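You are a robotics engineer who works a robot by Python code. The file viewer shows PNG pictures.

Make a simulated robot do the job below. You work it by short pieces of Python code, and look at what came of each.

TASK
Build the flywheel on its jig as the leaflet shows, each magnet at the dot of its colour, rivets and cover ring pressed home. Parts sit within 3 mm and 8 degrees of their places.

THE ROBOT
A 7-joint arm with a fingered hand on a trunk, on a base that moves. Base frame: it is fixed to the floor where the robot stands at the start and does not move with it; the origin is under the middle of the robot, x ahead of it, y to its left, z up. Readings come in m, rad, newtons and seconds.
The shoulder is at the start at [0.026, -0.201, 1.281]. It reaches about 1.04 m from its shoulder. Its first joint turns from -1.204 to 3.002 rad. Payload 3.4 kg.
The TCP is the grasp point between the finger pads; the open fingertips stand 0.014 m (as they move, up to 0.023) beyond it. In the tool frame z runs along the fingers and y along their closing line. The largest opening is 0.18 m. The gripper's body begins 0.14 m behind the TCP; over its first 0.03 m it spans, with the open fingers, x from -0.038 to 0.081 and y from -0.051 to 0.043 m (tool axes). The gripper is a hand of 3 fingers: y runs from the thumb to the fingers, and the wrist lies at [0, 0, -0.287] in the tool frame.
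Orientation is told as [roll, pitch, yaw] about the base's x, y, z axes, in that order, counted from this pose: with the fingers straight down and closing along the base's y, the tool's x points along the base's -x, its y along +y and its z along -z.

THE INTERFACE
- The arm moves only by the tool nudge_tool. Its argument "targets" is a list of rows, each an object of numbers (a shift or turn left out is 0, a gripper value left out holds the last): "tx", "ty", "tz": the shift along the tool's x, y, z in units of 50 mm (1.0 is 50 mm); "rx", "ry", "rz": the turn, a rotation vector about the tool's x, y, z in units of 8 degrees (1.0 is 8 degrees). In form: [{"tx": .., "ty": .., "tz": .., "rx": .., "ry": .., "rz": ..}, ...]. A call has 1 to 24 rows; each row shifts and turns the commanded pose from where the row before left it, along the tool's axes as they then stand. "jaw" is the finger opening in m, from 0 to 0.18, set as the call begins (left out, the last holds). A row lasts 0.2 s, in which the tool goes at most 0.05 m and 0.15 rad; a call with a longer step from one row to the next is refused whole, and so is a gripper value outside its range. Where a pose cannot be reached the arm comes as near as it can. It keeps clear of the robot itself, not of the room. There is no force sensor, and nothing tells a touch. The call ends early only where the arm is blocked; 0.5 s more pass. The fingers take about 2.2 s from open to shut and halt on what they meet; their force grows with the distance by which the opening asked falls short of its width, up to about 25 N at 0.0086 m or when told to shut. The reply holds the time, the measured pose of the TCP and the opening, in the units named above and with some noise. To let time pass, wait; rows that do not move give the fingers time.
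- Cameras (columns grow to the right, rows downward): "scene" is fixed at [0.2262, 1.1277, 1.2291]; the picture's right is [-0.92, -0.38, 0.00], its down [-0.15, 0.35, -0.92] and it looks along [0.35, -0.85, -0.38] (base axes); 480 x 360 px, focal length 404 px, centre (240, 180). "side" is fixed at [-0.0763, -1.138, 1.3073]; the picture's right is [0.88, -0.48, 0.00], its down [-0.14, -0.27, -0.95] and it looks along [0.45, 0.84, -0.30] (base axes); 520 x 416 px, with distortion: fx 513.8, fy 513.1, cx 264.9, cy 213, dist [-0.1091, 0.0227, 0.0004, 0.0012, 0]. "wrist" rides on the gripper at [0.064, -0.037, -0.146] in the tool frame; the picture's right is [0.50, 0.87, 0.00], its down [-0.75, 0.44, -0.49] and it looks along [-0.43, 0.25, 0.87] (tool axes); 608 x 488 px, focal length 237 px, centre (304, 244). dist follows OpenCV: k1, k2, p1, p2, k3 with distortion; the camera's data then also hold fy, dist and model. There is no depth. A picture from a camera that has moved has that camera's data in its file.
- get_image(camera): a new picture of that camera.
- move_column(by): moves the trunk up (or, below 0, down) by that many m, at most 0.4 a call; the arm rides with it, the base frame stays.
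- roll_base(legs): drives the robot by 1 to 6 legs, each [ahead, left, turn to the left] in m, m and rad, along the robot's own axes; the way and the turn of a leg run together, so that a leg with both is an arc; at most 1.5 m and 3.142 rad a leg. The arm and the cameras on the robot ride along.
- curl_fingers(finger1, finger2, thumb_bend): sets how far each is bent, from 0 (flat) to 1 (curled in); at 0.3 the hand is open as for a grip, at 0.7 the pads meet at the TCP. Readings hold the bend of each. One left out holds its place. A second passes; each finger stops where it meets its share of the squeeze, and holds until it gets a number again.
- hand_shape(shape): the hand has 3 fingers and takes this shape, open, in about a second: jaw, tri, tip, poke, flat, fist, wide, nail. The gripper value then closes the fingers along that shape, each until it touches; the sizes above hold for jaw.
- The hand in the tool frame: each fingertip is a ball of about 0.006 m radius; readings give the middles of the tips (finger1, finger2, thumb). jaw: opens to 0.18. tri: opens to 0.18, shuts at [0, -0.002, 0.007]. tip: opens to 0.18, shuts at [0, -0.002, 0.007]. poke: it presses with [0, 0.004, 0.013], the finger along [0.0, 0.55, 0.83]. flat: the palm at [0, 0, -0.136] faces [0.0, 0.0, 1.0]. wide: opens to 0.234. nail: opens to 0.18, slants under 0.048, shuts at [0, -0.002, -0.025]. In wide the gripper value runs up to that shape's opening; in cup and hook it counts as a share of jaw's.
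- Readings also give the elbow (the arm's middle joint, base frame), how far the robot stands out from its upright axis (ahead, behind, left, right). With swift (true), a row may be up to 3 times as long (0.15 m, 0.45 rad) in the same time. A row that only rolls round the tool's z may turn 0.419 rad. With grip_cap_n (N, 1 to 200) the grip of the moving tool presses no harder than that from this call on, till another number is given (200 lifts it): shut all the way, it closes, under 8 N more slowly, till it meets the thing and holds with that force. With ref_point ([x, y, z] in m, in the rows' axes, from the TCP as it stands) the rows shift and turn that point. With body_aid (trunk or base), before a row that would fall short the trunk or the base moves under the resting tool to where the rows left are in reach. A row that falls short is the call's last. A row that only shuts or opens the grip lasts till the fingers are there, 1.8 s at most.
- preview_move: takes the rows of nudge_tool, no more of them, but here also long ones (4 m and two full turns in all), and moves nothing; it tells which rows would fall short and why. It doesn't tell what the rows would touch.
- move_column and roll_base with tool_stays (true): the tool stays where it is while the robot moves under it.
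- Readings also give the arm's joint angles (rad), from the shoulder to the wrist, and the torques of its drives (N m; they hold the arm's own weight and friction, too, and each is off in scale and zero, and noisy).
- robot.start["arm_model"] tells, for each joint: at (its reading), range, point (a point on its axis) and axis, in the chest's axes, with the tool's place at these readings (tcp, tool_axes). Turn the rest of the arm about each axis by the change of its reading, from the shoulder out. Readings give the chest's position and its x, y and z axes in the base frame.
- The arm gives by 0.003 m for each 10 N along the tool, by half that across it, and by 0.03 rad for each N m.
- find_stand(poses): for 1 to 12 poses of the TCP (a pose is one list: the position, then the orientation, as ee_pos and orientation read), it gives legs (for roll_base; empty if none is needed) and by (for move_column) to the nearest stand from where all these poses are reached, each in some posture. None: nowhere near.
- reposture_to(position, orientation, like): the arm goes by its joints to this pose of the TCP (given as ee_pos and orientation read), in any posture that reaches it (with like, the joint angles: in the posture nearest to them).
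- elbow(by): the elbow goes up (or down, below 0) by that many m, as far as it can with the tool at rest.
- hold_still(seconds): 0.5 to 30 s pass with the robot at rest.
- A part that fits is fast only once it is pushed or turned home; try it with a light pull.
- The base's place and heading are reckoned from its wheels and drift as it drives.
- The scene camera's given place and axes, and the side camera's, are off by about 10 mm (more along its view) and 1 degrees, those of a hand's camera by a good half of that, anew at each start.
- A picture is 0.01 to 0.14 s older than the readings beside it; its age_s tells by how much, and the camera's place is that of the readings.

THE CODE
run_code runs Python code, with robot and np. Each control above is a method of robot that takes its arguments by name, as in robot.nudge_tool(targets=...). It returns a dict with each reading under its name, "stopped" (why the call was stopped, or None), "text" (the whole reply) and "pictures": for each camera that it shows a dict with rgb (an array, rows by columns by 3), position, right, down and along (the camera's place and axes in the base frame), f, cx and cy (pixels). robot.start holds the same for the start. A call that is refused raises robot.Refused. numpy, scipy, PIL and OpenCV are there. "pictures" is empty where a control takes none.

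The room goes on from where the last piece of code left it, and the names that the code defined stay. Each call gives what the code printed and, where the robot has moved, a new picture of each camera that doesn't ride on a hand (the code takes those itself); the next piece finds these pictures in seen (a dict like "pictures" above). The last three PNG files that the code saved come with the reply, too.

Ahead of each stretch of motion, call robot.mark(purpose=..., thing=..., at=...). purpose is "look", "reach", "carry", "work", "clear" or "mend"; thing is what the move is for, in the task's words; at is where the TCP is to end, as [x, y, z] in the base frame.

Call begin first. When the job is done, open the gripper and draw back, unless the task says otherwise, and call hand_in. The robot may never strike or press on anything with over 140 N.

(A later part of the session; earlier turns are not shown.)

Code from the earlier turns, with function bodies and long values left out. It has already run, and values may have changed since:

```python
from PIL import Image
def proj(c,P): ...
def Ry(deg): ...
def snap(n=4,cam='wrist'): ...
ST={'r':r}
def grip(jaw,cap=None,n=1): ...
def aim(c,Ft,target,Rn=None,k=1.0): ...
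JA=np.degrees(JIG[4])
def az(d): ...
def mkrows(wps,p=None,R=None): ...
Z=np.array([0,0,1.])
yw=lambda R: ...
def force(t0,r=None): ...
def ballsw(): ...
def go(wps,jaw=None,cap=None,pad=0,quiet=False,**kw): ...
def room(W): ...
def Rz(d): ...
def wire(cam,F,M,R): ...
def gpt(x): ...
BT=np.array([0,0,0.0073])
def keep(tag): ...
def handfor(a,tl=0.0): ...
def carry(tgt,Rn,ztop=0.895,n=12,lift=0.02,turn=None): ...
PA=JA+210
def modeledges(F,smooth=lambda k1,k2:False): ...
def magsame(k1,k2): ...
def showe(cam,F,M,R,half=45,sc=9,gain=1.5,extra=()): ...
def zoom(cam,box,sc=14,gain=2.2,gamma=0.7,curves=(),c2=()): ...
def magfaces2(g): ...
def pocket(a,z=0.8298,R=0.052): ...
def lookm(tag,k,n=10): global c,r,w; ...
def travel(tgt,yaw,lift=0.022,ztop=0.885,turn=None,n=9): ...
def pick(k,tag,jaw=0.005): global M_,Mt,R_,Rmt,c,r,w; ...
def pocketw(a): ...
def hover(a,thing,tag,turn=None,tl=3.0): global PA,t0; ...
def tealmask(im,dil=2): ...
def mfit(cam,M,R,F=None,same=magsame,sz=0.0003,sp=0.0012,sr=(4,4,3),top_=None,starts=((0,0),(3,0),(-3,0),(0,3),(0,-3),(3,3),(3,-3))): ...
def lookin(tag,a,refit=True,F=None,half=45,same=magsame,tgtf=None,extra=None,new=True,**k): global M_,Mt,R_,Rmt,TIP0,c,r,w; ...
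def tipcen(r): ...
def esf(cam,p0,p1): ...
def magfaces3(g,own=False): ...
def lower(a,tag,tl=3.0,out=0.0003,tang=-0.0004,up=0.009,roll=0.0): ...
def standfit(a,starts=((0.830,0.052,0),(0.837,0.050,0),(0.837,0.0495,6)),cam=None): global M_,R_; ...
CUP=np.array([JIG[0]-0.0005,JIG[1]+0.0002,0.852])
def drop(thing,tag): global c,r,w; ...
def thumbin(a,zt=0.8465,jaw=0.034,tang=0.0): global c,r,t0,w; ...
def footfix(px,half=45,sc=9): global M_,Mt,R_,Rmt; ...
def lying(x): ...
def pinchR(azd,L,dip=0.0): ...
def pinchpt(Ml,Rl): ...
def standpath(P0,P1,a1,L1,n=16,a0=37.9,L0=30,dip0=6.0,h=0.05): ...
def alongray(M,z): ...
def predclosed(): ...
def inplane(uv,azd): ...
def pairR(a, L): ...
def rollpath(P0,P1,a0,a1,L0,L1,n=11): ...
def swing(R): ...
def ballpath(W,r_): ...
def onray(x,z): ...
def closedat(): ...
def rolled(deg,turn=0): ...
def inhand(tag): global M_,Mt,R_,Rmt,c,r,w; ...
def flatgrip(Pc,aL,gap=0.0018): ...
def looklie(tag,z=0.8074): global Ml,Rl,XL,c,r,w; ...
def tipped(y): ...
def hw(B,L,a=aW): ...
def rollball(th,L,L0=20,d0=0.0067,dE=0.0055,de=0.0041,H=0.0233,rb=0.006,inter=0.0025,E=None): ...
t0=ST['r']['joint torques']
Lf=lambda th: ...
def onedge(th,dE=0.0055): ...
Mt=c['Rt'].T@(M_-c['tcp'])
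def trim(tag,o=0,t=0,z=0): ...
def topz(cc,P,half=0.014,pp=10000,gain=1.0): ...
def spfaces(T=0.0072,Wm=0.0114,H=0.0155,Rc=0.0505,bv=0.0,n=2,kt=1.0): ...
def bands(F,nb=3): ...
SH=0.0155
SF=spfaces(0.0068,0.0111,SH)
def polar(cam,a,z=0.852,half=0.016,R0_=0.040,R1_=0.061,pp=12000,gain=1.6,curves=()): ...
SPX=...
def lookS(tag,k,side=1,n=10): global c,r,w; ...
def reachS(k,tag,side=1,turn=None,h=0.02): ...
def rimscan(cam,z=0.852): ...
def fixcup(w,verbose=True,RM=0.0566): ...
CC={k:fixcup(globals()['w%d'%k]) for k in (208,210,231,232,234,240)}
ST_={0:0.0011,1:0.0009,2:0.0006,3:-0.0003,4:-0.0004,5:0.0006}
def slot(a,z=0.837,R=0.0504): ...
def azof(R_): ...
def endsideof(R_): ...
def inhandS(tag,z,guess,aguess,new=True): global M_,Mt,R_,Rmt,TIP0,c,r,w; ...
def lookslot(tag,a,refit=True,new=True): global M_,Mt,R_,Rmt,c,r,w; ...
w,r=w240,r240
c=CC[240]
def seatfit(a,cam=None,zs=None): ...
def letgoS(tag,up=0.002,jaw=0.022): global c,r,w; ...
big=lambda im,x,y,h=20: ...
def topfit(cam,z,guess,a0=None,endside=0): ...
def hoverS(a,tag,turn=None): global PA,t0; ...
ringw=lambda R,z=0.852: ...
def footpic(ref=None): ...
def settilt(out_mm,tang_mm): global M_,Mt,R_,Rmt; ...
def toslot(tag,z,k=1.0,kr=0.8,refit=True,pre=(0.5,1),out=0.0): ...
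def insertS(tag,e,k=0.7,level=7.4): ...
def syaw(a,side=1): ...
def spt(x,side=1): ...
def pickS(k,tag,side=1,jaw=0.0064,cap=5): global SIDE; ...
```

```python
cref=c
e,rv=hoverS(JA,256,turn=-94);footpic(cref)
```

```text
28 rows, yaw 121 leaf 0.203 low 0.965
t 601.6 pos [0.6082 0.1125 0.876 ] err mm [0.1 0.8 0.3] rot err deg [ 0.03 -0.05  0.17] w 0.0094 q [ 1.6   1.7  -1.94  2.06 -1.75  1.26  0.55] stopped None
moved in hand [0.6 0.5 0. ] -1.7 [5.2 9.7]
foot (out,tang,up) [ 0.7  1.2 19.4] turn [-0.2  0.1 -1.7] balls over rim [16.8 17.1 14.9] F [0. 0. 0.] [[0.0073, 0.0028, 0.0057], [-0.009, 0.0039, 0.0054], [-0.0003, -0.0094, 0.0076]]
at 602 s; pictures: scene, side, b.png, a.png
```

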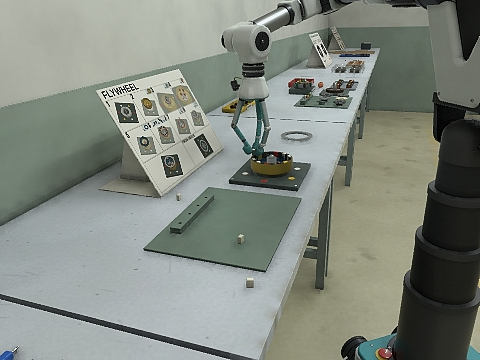

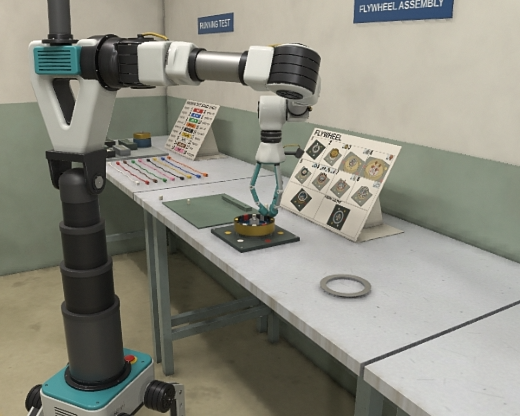

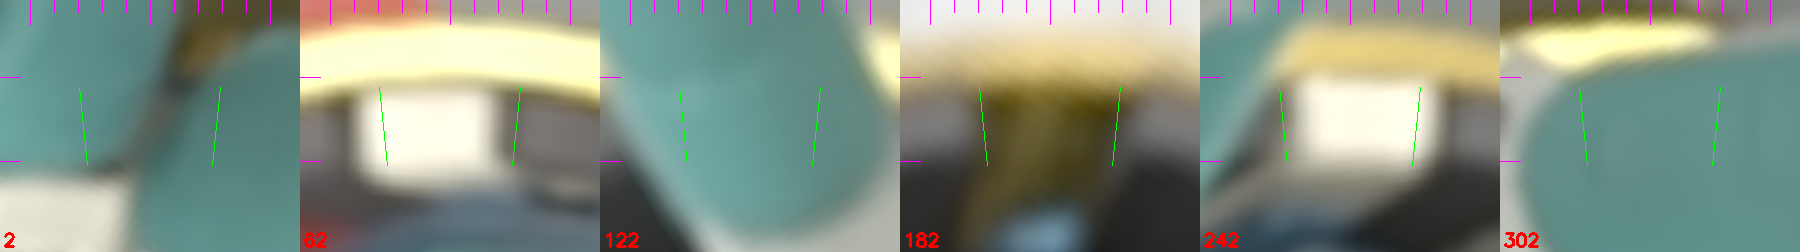

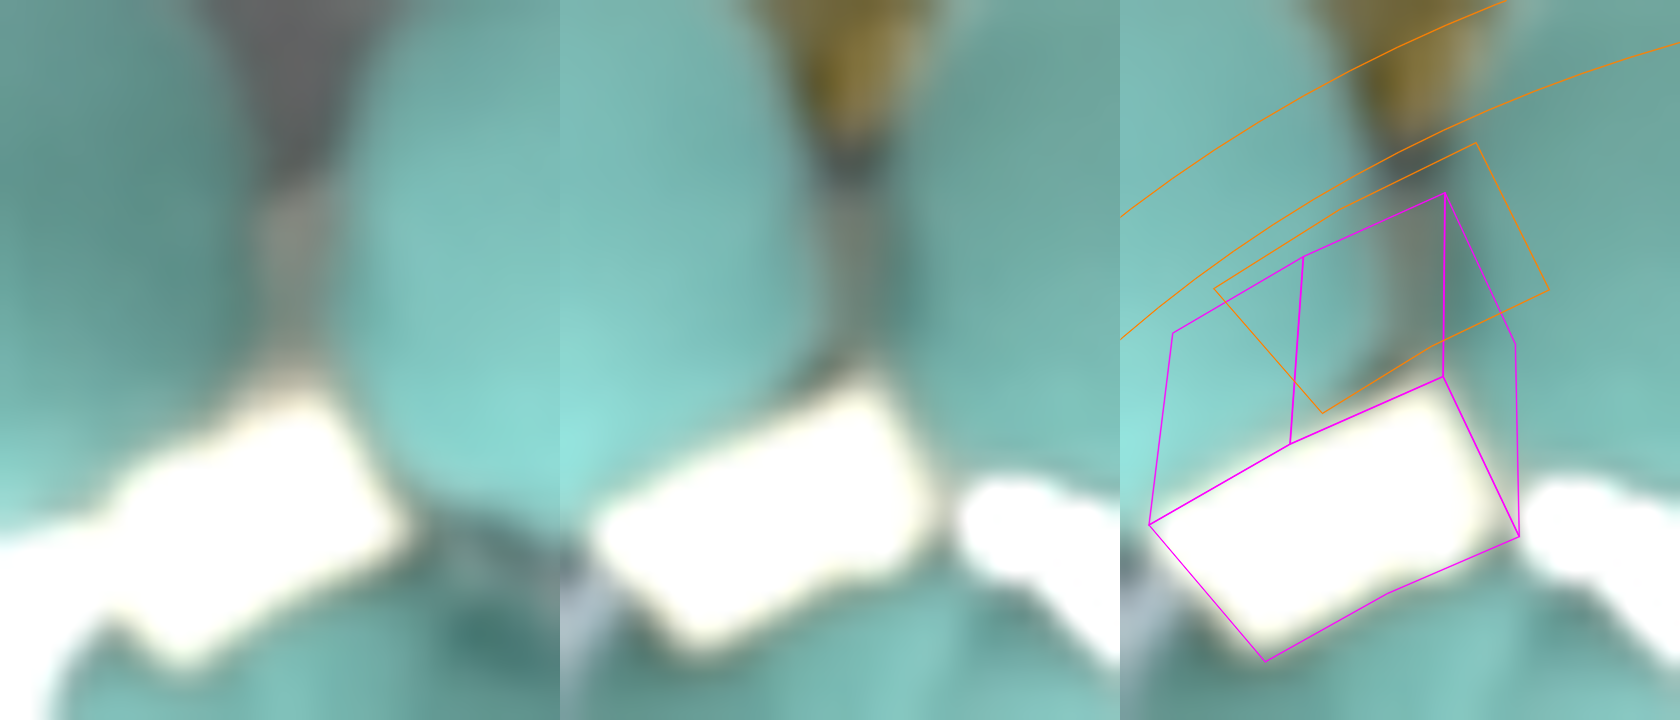

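```python
VV=[CC[210],CC[234],CC[240],c244,c249,c252,c256]
Image.fromarray(np.vstack([np.hstack([polar(cc,JA+60*k,z=0.8533,half=0.0125,R0_=0.044,R1_=0.059,gain=1.2,pp=12000) for k in range(6)]) for cc in VV])).save('a.png')
print([(np.round(cc['position'][:2]-CUP[:2],3).tolist()) for cc in VV])
```

```text
[[-0.077, 0.005], [-0.042, -0.067], [0.043, -0.002], [0.041, -0.006], [0.093, 0.08], [0.096, 0.092], [0.117, -0.037]]
at 602 s; pictures: a.png
```

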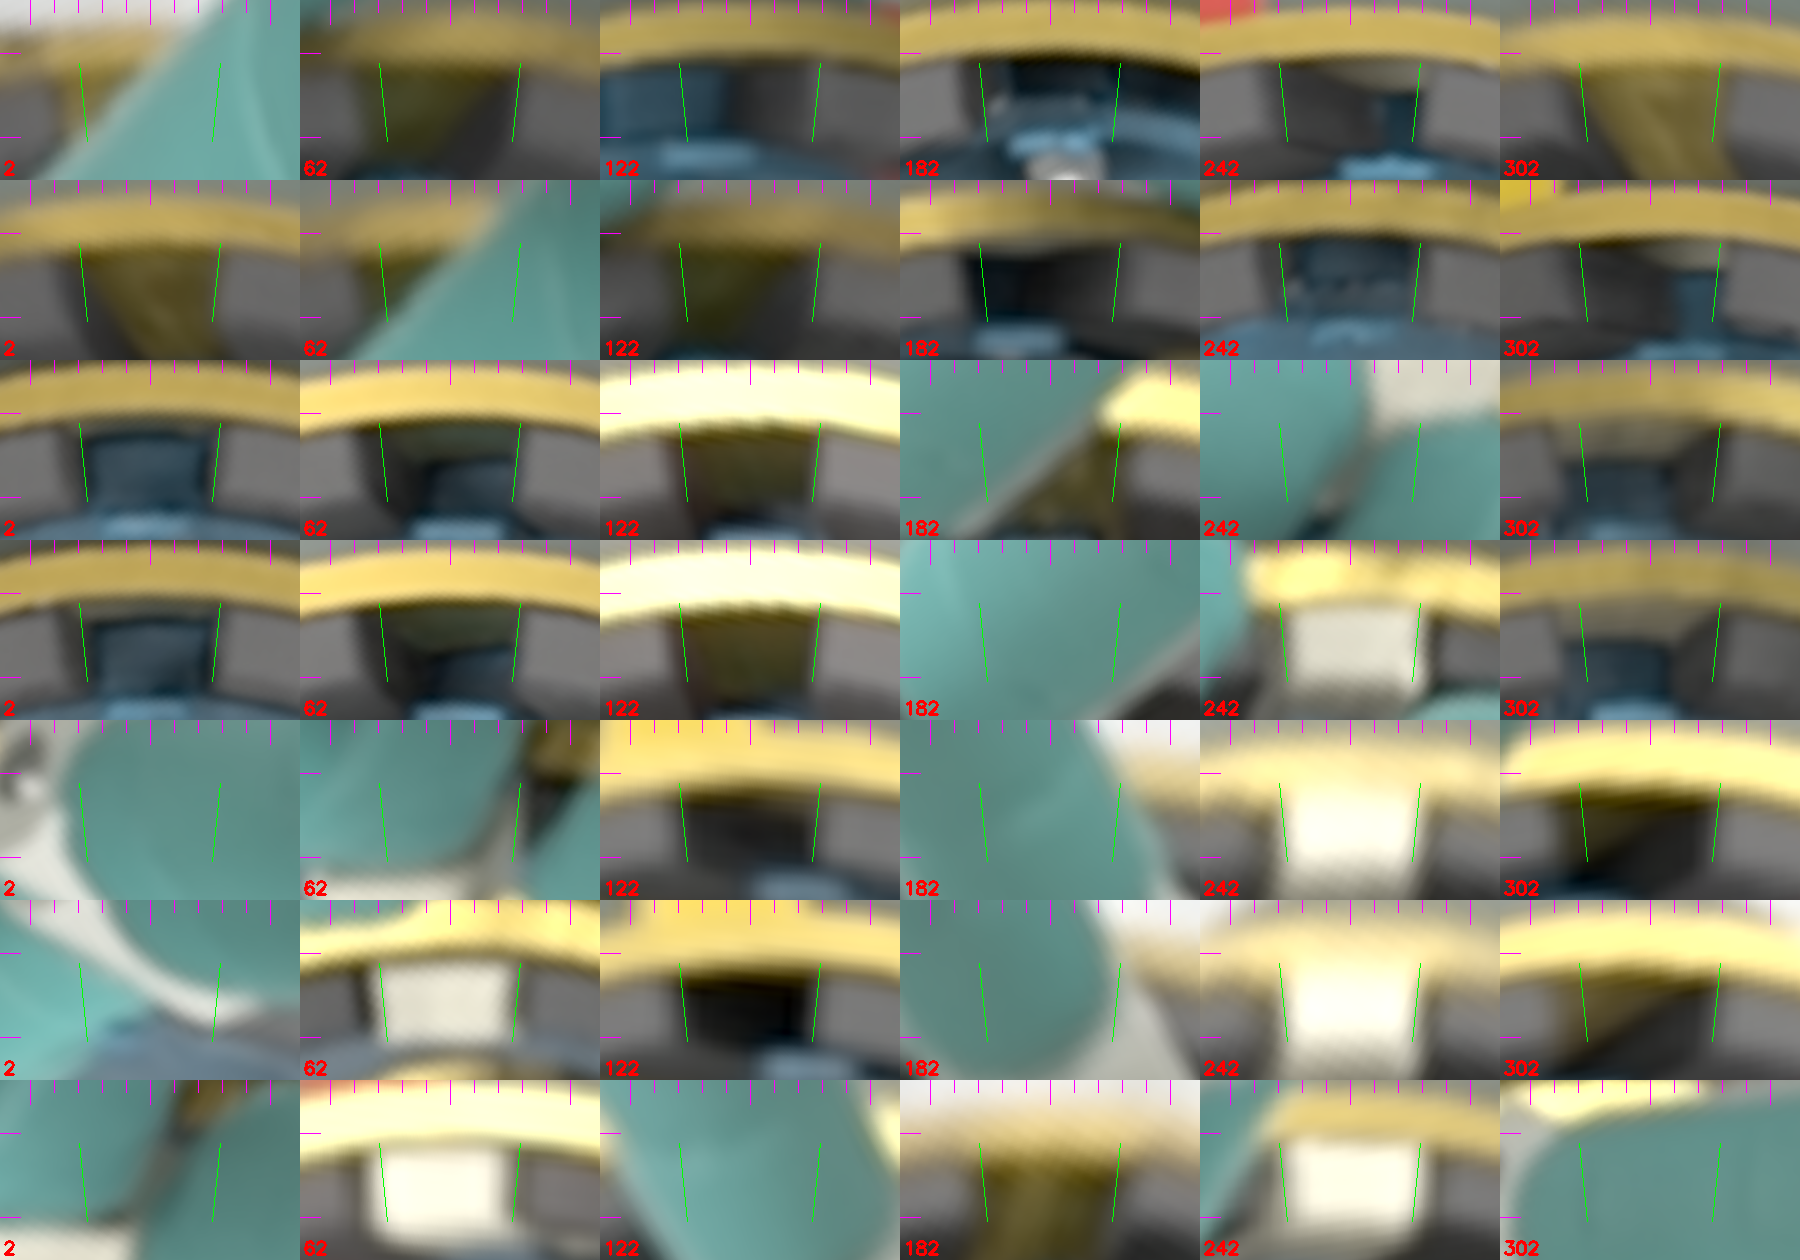

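```python
ST_.update({0:0.0008,2:0.0005,3:0.0,5:0.0003})
e,rv=toslot(257,0.8545,out=0.0);footpic()
```

```text
moved in hand [-0.  -0.1 -0. ] -0.3 [5.1 9.5]
foot (out,tang,up) [ 0.7 -0.4 16.9] turn [-0.2  0.2 -1. ] balls over rim [14.2 14.6 12.3] F [ 0.2 -0.4 -0.5] [[0.0073, 0.0028, 0.0057], [-0.009, 0.0039, 0.0054], [-0.0003, -0.0094, 0.0076]]
at 602 s; pictures: scene, side, a.png
```

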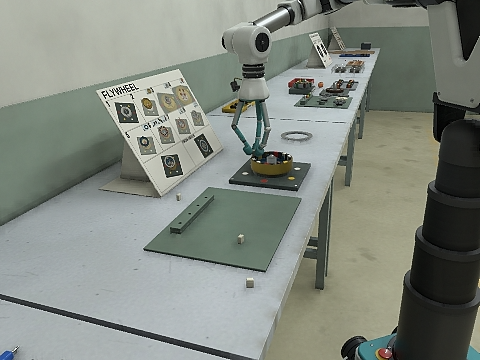

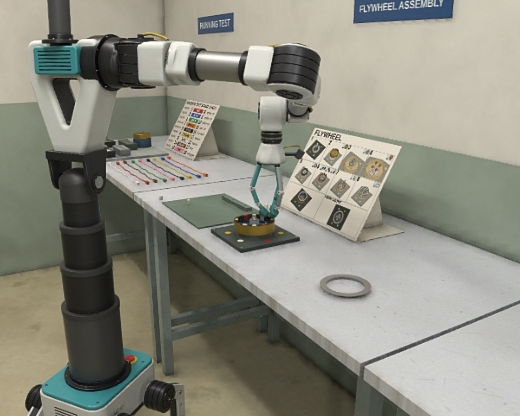

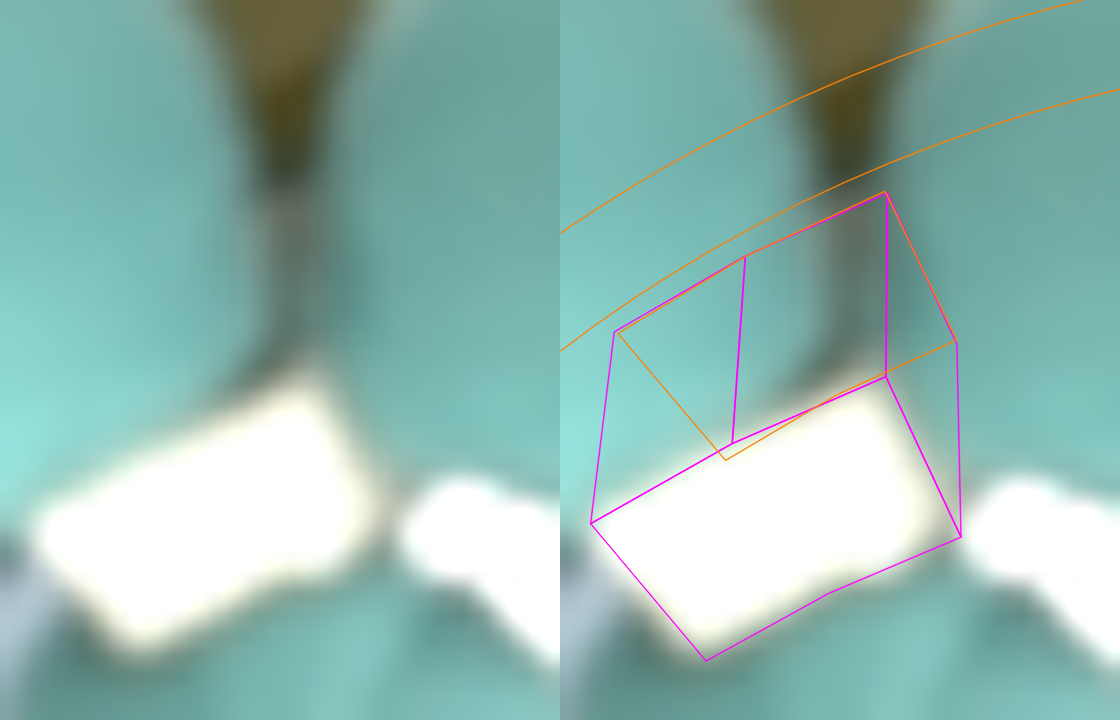

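```python
def insertS(tag,e,k=0.9,level=7.9):
    pA=ST['p'].copy();d_=-Rz(PA)@np.r_[e[0],e[1],0]*k;h=np.mean(ballsw()[:,2])-0.852-level/1000
    go([(pA+d_-Z*0.0005,None),(pA+d_-Z*h*0.55,None),(pA+d_-Z*h,None)],quiet=True);out=lookslot(tag,PA,refit=False);footpic();return out
e,rv=insertS(258,e)
```

```text
foot (out,tang,up) [-0.1 -0.1 12. ] turn [-0.2  0.2 -1. ] balls over rim [9.4 9.7 7.5] F [ 0.4 -0.1 -0.1] [[0.0073, 0.0028, 0.0057], [-0.009, 0.0039, 0.0054], [-0.0003, -0.0094, 0.0076]]
at 603 s; pictures: scene, side, a.png
```

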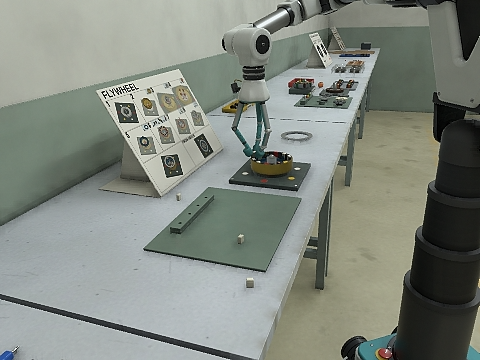

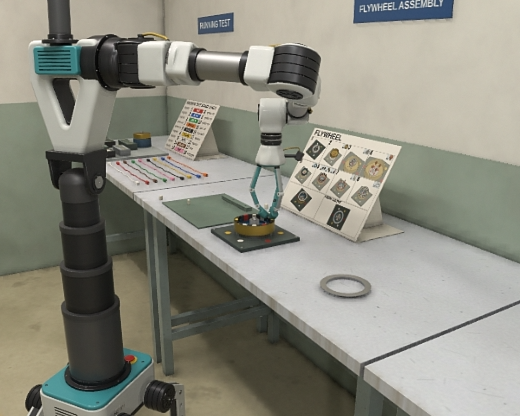

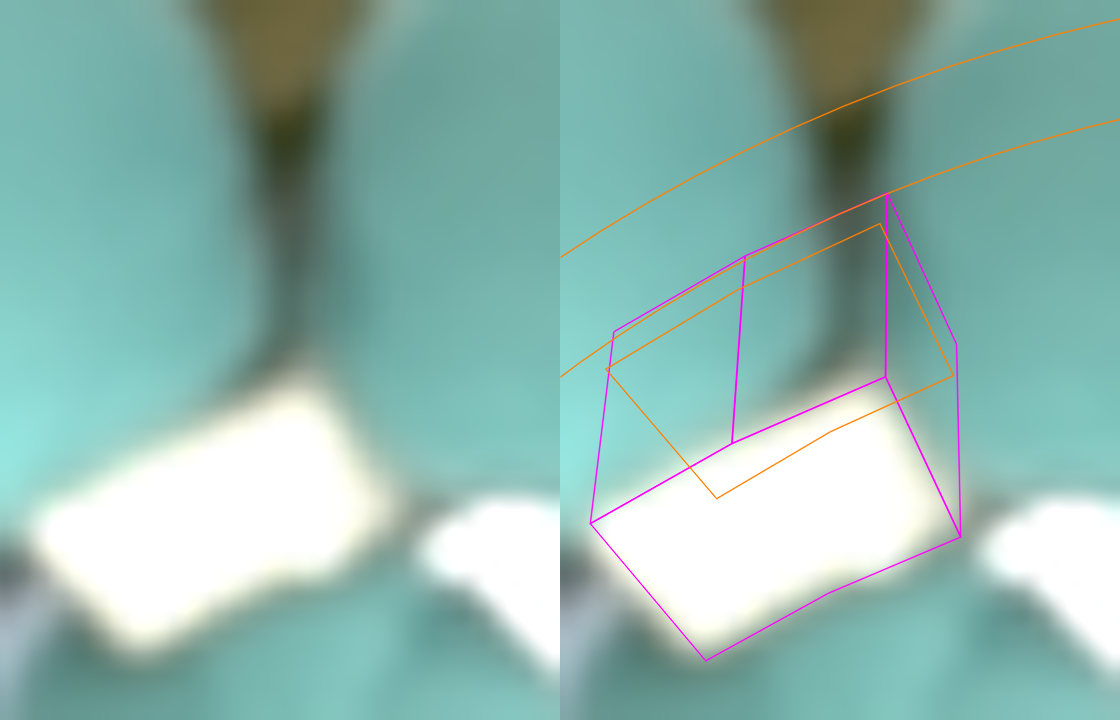

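```python
def letgoS(tag,up=0.0,jaw=0.022):
    global w,c,r
    robot.mark(purpose='clear',thing='spacer',at=list(ST['p']+Z*up))
    if up: go([(ST['p']+Z*up,None)],jaw=jaw,cap=8,quiet=True,pad=2)
    else: grip(jaw,8)
    w=snap(12);r=ST['r'];c=fixcup(w,False);keep(tag);print((force(t0)@Rz(PA)).round(1),((ballsw()[:,2]-0.852)*1000).round(1));seatfit(PA)
def seatfit(a,cam=None):
    cam=c if cam is None else cam
    b=proj(cam,slot(a,0.853))[0].astype(int);b=(b[0]-35,b[1]-35,b[0]+35,b[1]+35)
    Image.fromarray(np.hstack([zoom(cam,b,11,1.2),zoom(cam,b,11,1.2,curves=wire(cam,SF,slot(a,0.8378),Rz(a)))])).save('a.png')
letgoS(259)
```

```text
t 604.7 pos [0.6078 0.1115 0.8683] err mm [0.9 0.9 0.3] rot err deg [ 0.01  0.14 -0.39] w 0.0228 q [ 1.59  1.69 -1.95  2.05 -1.76  1.24  0.53] stopped None
tips [[0.014, 0.0085, 0.0071], [-0.0146, 0.0078, 0.007], [0.0011, -0.0171, 0.0077]] [0.66, 0.65, 0.65]
[ 0.1  0.1 -1.5] [8.  8.2 7.4]
at 605 s; pictures: scene, side, a.png
```

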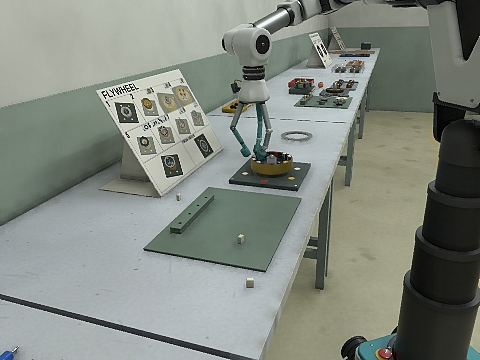

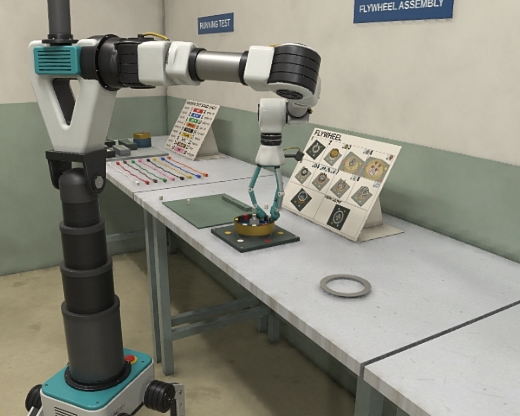

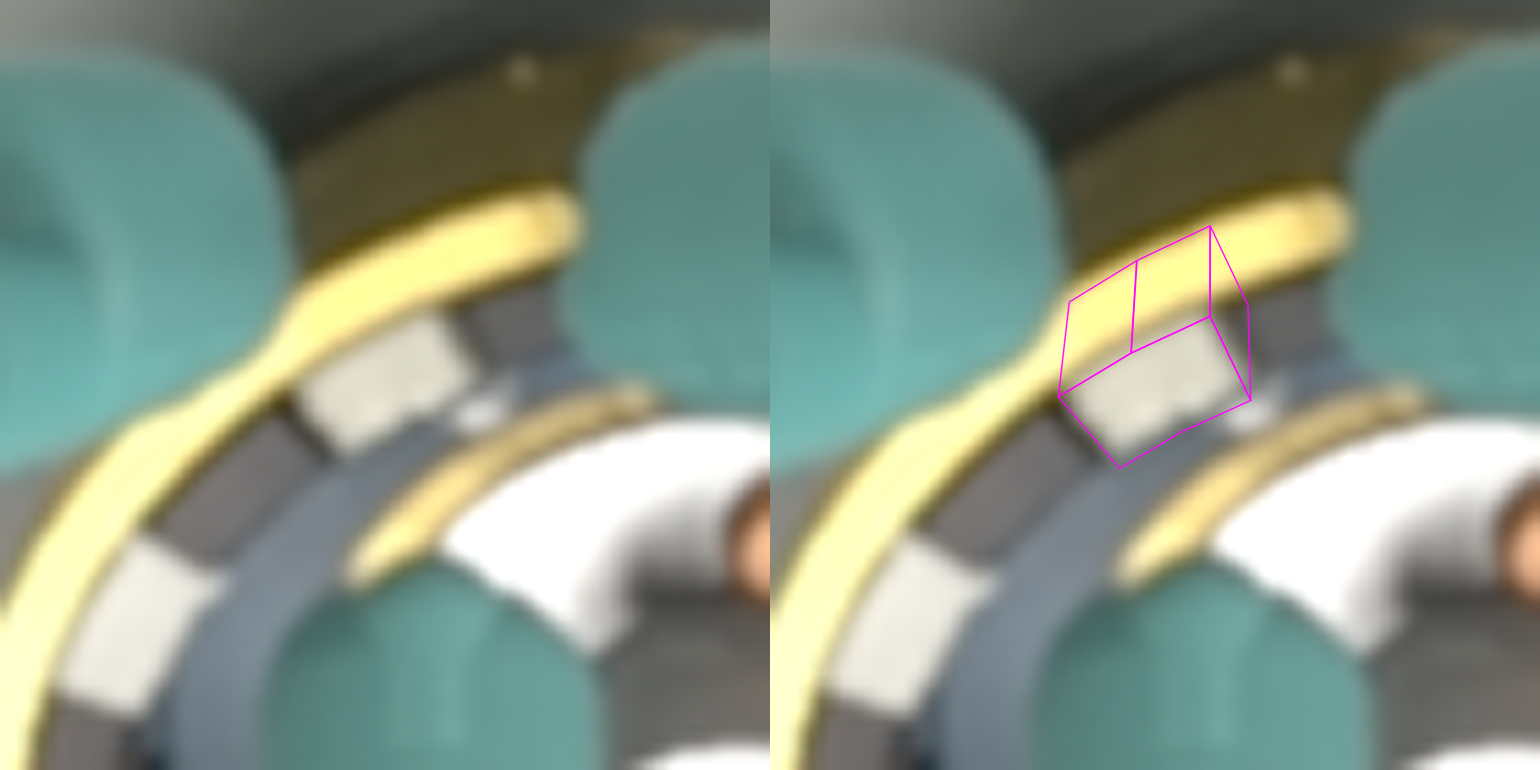

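```python
reachS('E',260,side=1,turn=3)
```

```text
11 rows leaf 0.084 low 0.980
t 608.6 pos [0.7231 0.3433 0.84  ] err mm [-1.1  0.6  0. ] rot err deg [-0.08 -0.19 -0.21] w 0.0232 q [ 1.57  0.97 -1.98  1.46 -1.54  1.15  0.57] stopped None
E [  0.7233   0.3446   0.8005 194.5508] rms 3.9 tcp-grip (out,tang,up) [ 0.9 -3.3 19.8] yaw err -9.7 balls [[3.1, 17.8, 32.3], [13.3, -9.8, 32.2], [-15.5, -3.7, 31.6]]
at 609 s; pictures: scene, side, a.png
```

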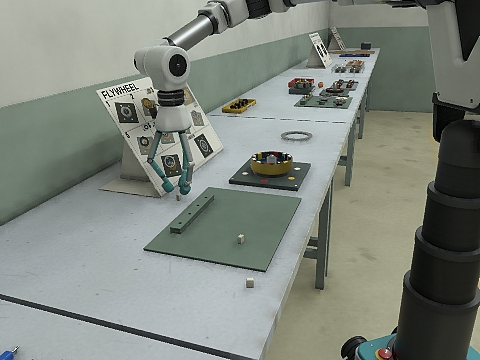

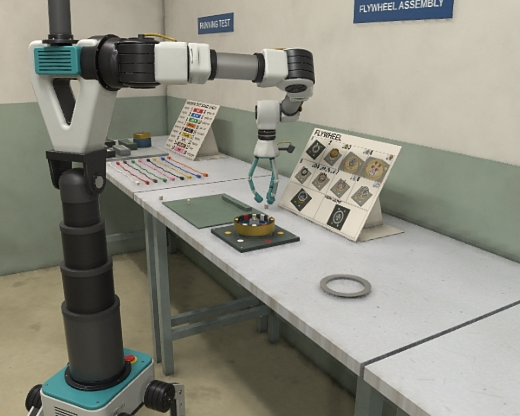

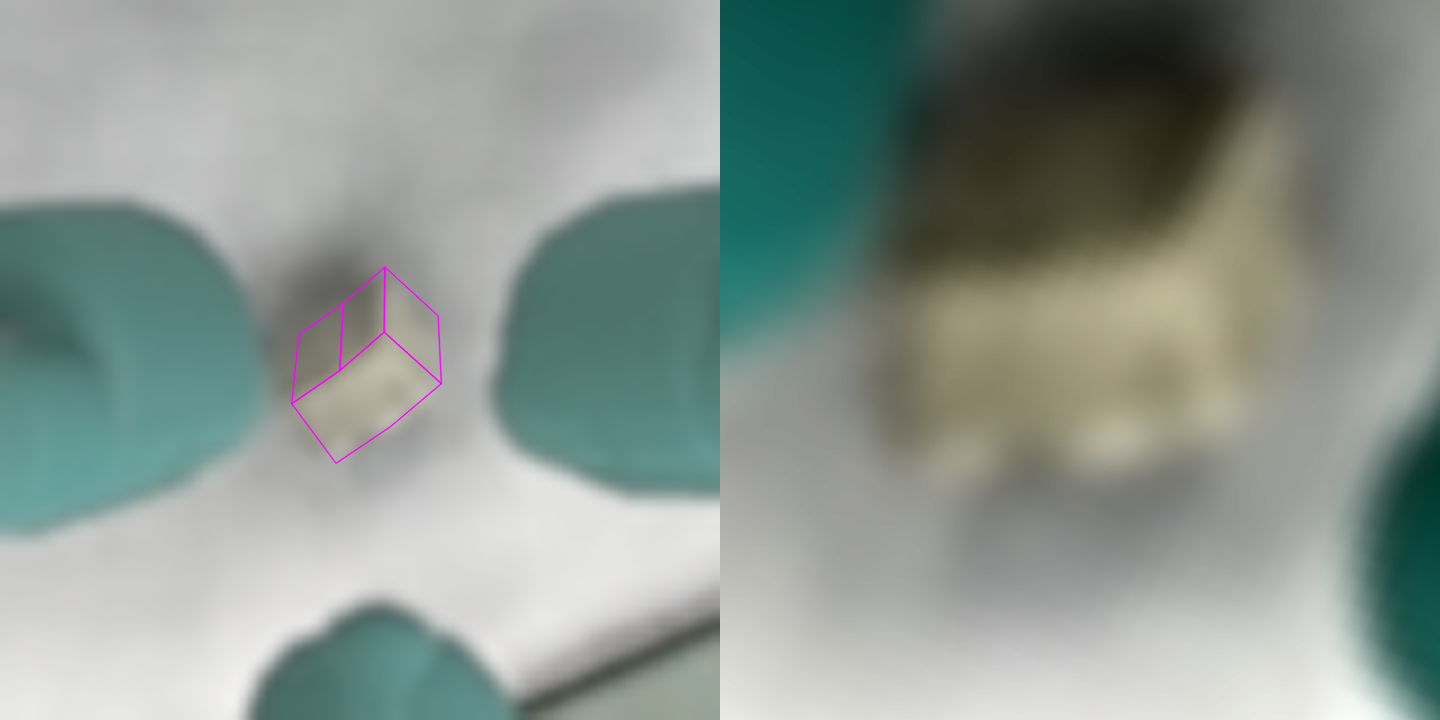

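```python
SPX['E']=[0.7233,0.3452,0.8005,189.]
pickS('E',261,side=1)
```

```text
E [  0.723    0.3458   0.8005 187.4102] rms 4.8 tcp-grip (out,tang,up) [-0.5  0.6  0.6] yaw err 1.7 balls [[-1.7, 21.9, 13.1], [13.8, -3.2, 13.1], [-15.7, -2.9, 12.4]]
t 611.2 pos [0.7244 0.3413 0.8216] err mm [-1.   1.1  1.8] rot err deg [ 0.03 -0.13  0.09] w 0.0081 q [ 1.53  0.96 -1.98  1.43 -1.55  1.12  0.48] stopped None
tips [[0.0055, 0.0039, 0.0062], [-0.0083, 0.0051, 0.0076], [-0.0002, -0.0101, 0.0068]] [0.7, 0.69, 0.68]
in hand [-0.0051 -0.0015  0.0202] yaw-a 303.4 [ 5.  10.2] [[-1.3, 11.8, 14.1], [7.3, 1.0, 12.6], [-9.9, -0.6, 13.4]]
at 611 s; pictures: scene, side, a.png
```

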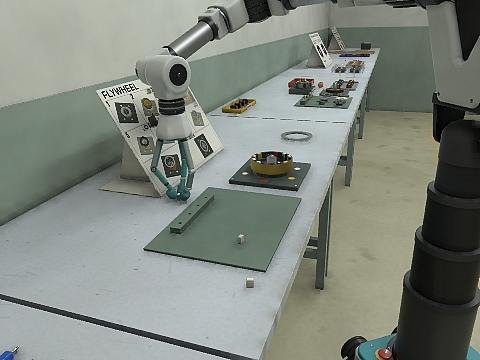

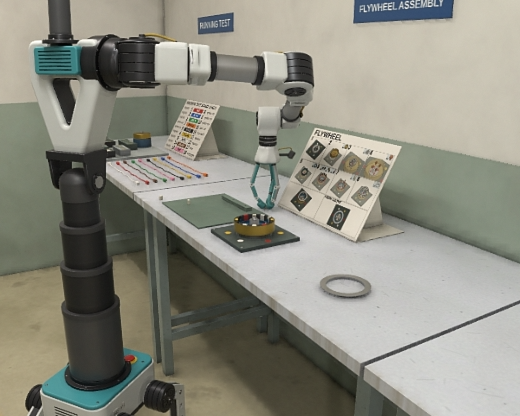

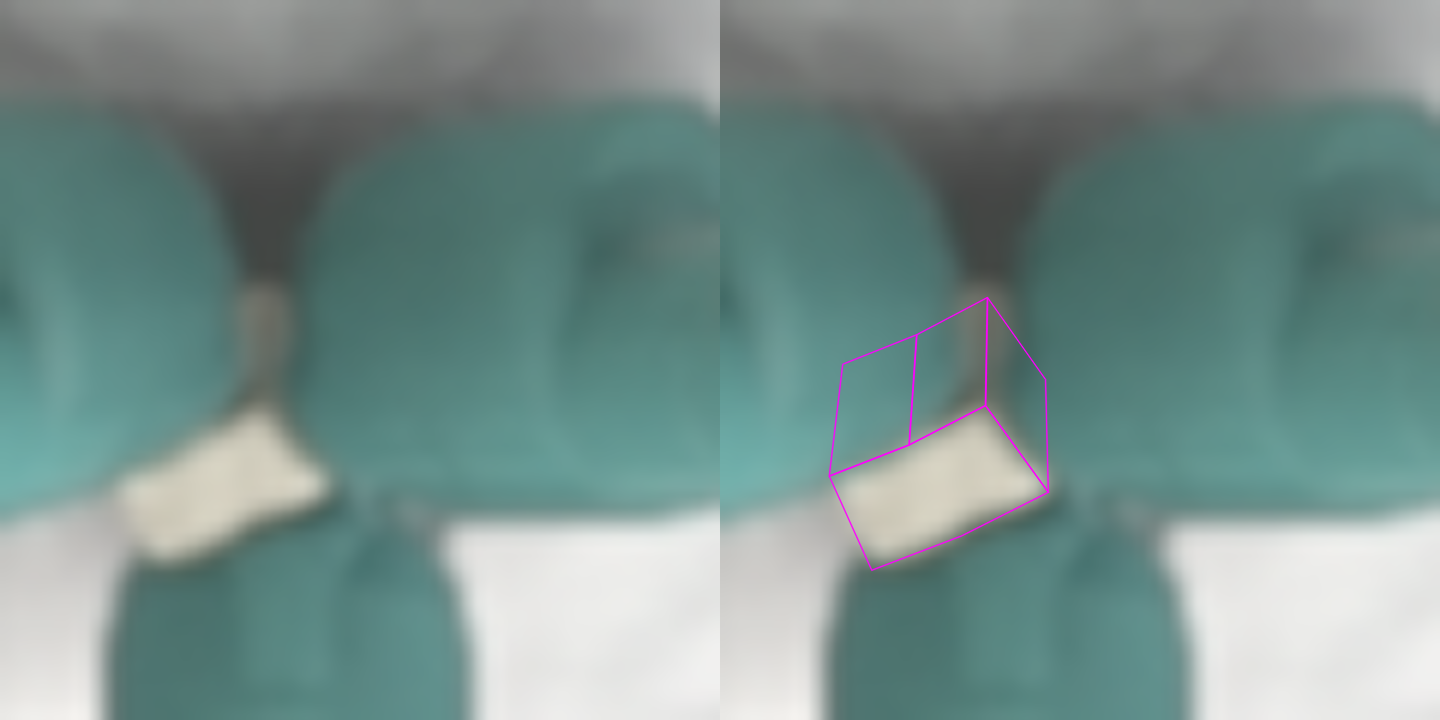

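```python
cref=c
def hoverS(a,tag,turn=None):
    global t0,PA
    PA=a;Rn=handfor(a,0)@(c['Rt'].T@ST['R']);tgt=aim(c,Mt,slot(a,0.858)+np.array([0.0005,-0.0007,0]),Rn,k=0.5);W=carry(tgt,Rn,ztop=0.889,turn=turn,n=10);print(len(mkrows(W)[0]),'rows, yaw %.0f'%yw(Rn),room(W))
    robot.mark(purpose='carry',thing='spacer',at=list(tgt-Z*0.010))
    go(W);t0=ST['r']['joint torques'];out=lookslot(tag,a)
    Image.fromarray(np.hstack([polar(c,JA+60*k,z=0.8533,half=0.0125,gain=1.2) for k in range(6)])).save('b.png');return out
e,rv=hoverS(JA+180,263,turn=-4);footpic(cref)
```

```text
15 rows, yaw 126 leaf 0.073 low 0.965
t 615.2 pos [0.5086 0.1041 0.8773] err mm [ 0.4 -1.2 -0.5] rot err deg [ 0.17  0.05 -0.04] w 0.0092 q [ 1.68  1.83 -2.08  2.34 -1.89  1.3   0.64] stopped None
moved in hand [-0.3 -0.4 -0. ] 1.4 [4.8 9.6]
foot (out,tang,up) [-1.3 -0.5 19.2] turn [-0.3 -0.1  1.2] balls over rim [18.  17.5 17.7] F [0. 0. 0.] [[0.0052, 0.0036, 0.0064], [-0.0083, 0.0037, 0.007], [-0.0002, -0.0101, 0.0068]]
at 615 s; pictures: scene, side, b.png, a.png
```

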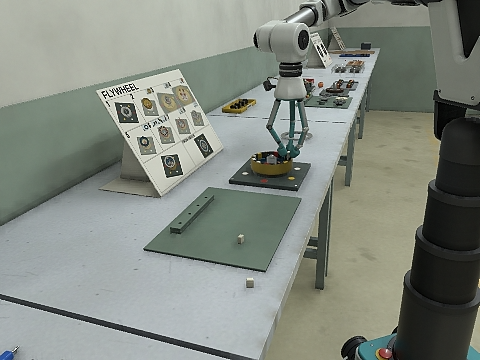

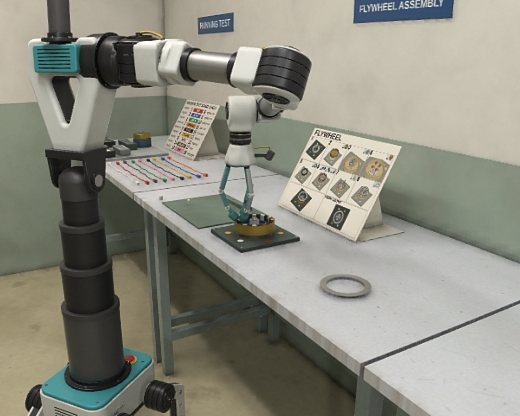

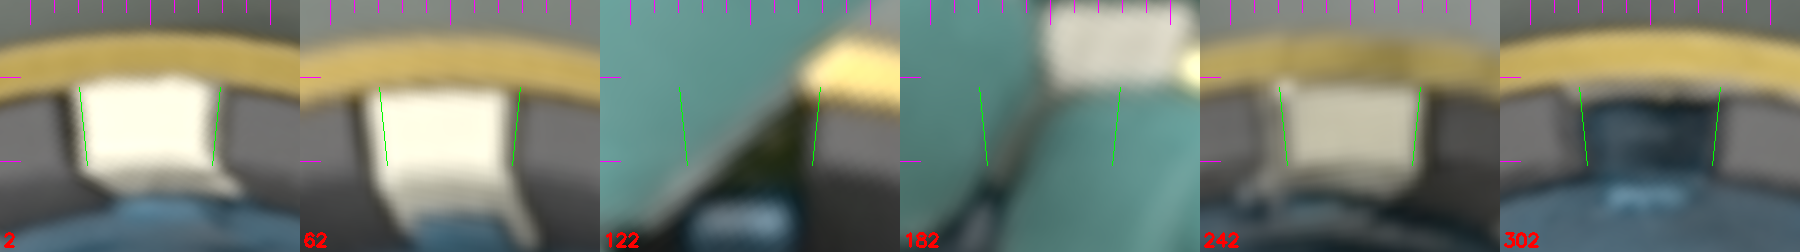

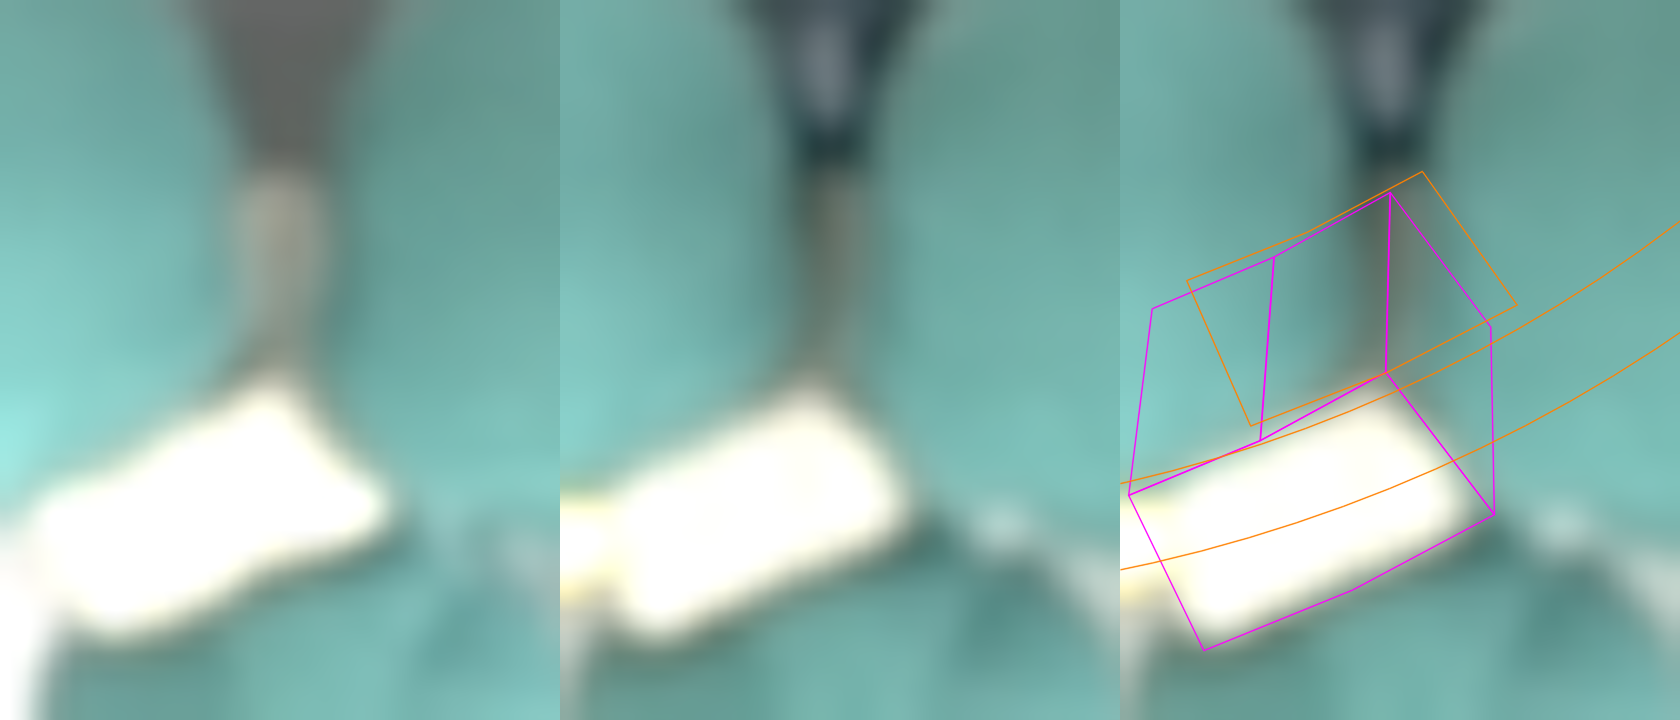

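```python
import inspect
e,rv=toslot(264,0.8545); footpic()
```

```text
moved in hand [-0.1  0.  -0. ] -1.4 [4.8 9.7]
foot (out,tang,up) [-0.1 -1.1 18.3] turn [ 0.2  0.  -1. ] balls over rim [17.6 16.6 16.8] F [ 0.1 -0.1 -1.1] [[0.0059, 0.0034, 0.006], [-0.0083, 0.0037, 0.007], [-0.0002, -0.0101, 0.0068]]
at 616 s; pictures: scene, side, a.png
```

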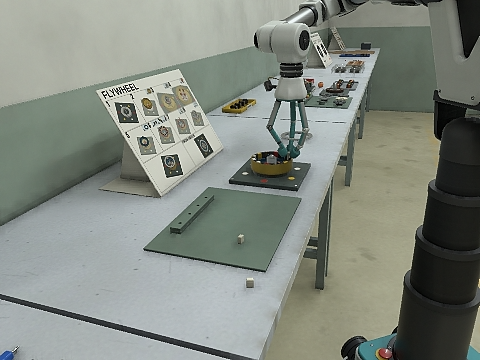

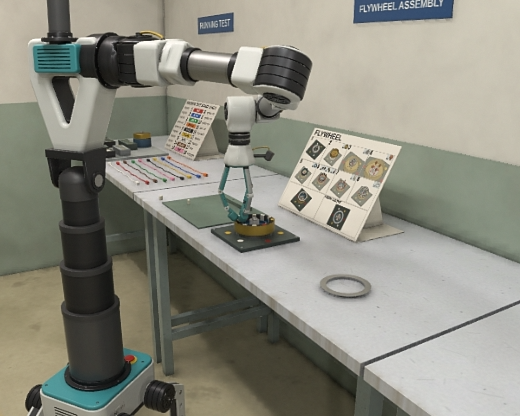

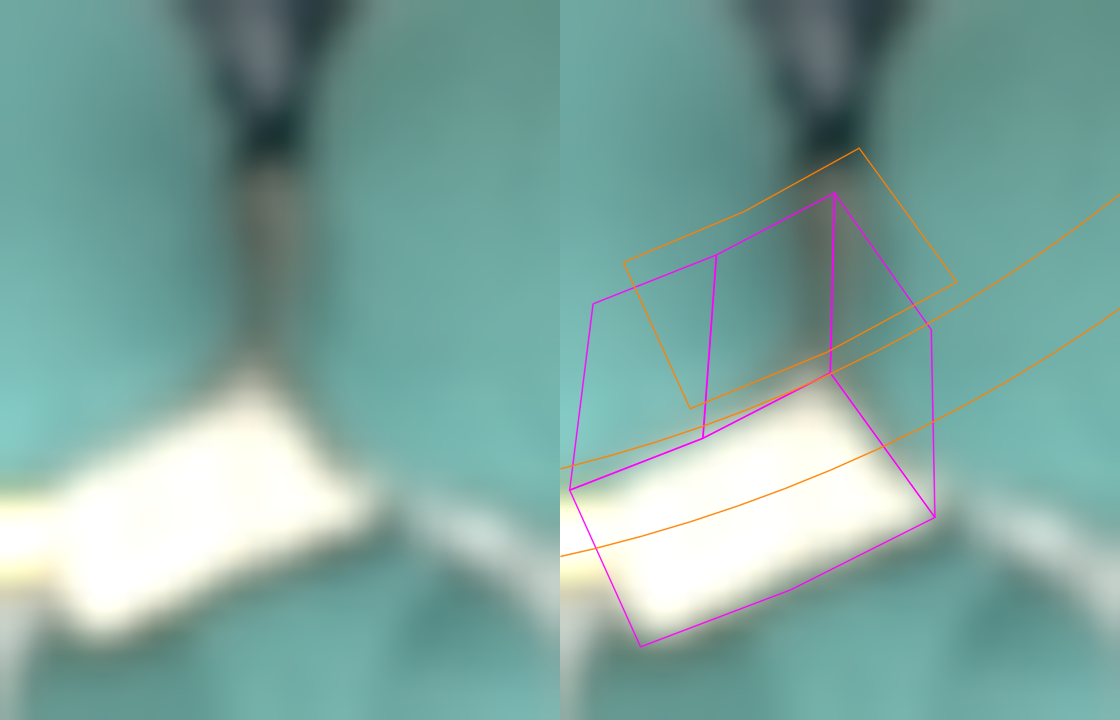

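```python
e,rv=insertS(265,e)
```

```text
foot (out,tang,up) [-0.7  0.2  9.4] turn [ 0.1 -0.1 -1.2] balls over rim [8.7 7.7 7.9] F [ 0.1 -0.   1.2] [[0.0059, 0.0034, 0.006], [-0.0083, 0.0037, 0.007], [-0.0002, -0.0101, 0.0068]]
at 617 s; pictures: scene, side, a.png
```

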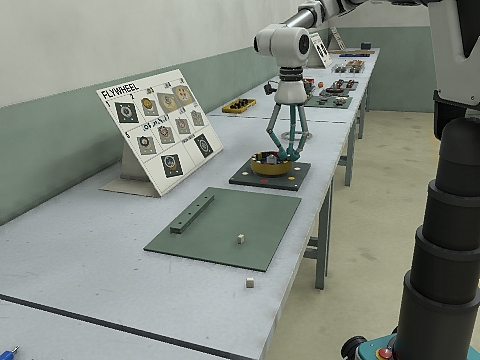

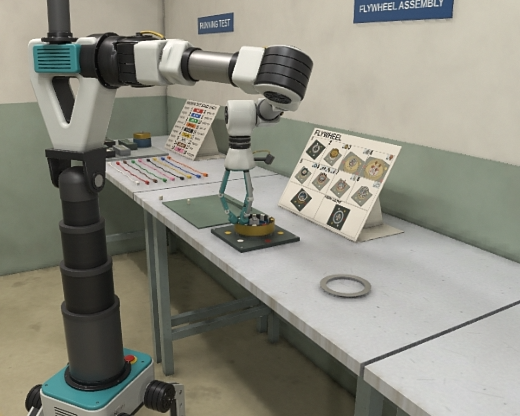

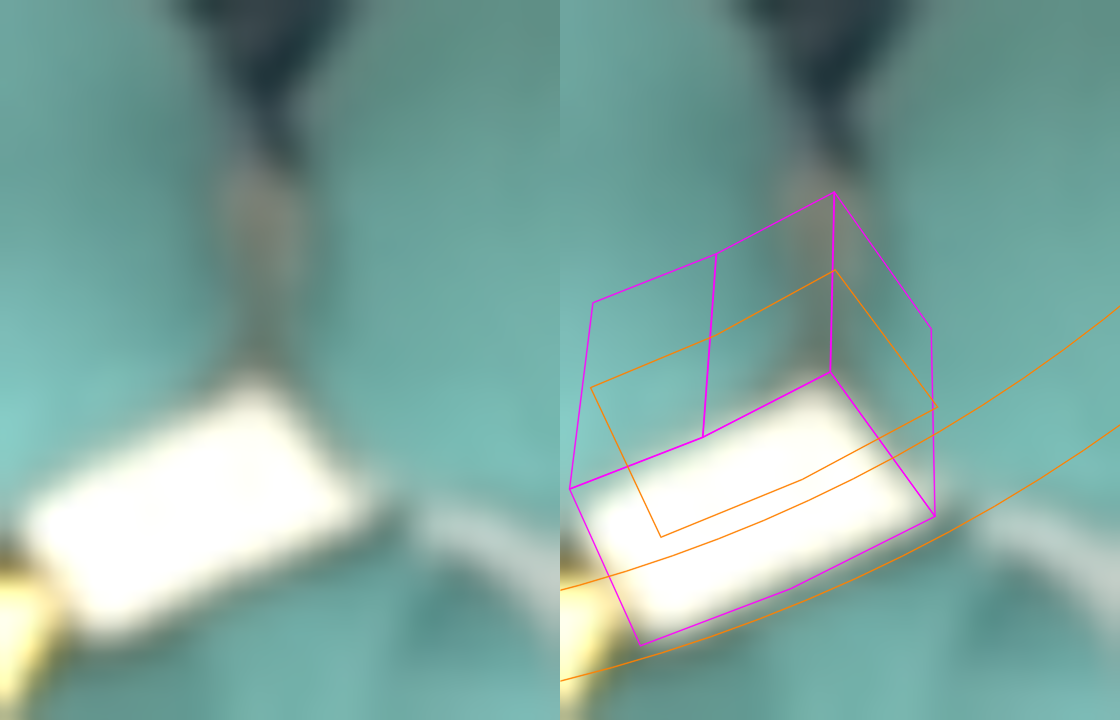

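```python
letgoS(266)
```

```text
t 618.6 pos [0.5061 0.1036 0.8654] err mm [-0.7 -0.2 -1.6] rot err deg [ 0.07 -0.01 -0.19] w 0.0226 q [ 1.67  1.81 -2.1   2.33 -1.92  1.27  0.68] stopped None
tips [[0.0143, 0.0081, 0.0064], [-0.0154, 0.0086, 0.007], [-0.0006, -0.017, 0.0071]] [0.66, 0.65, 0.65]
[-0.2 -0.9  0.1] [8.6 7.9 7.8]
at 619 s; pictures: scene, side, a.png
```

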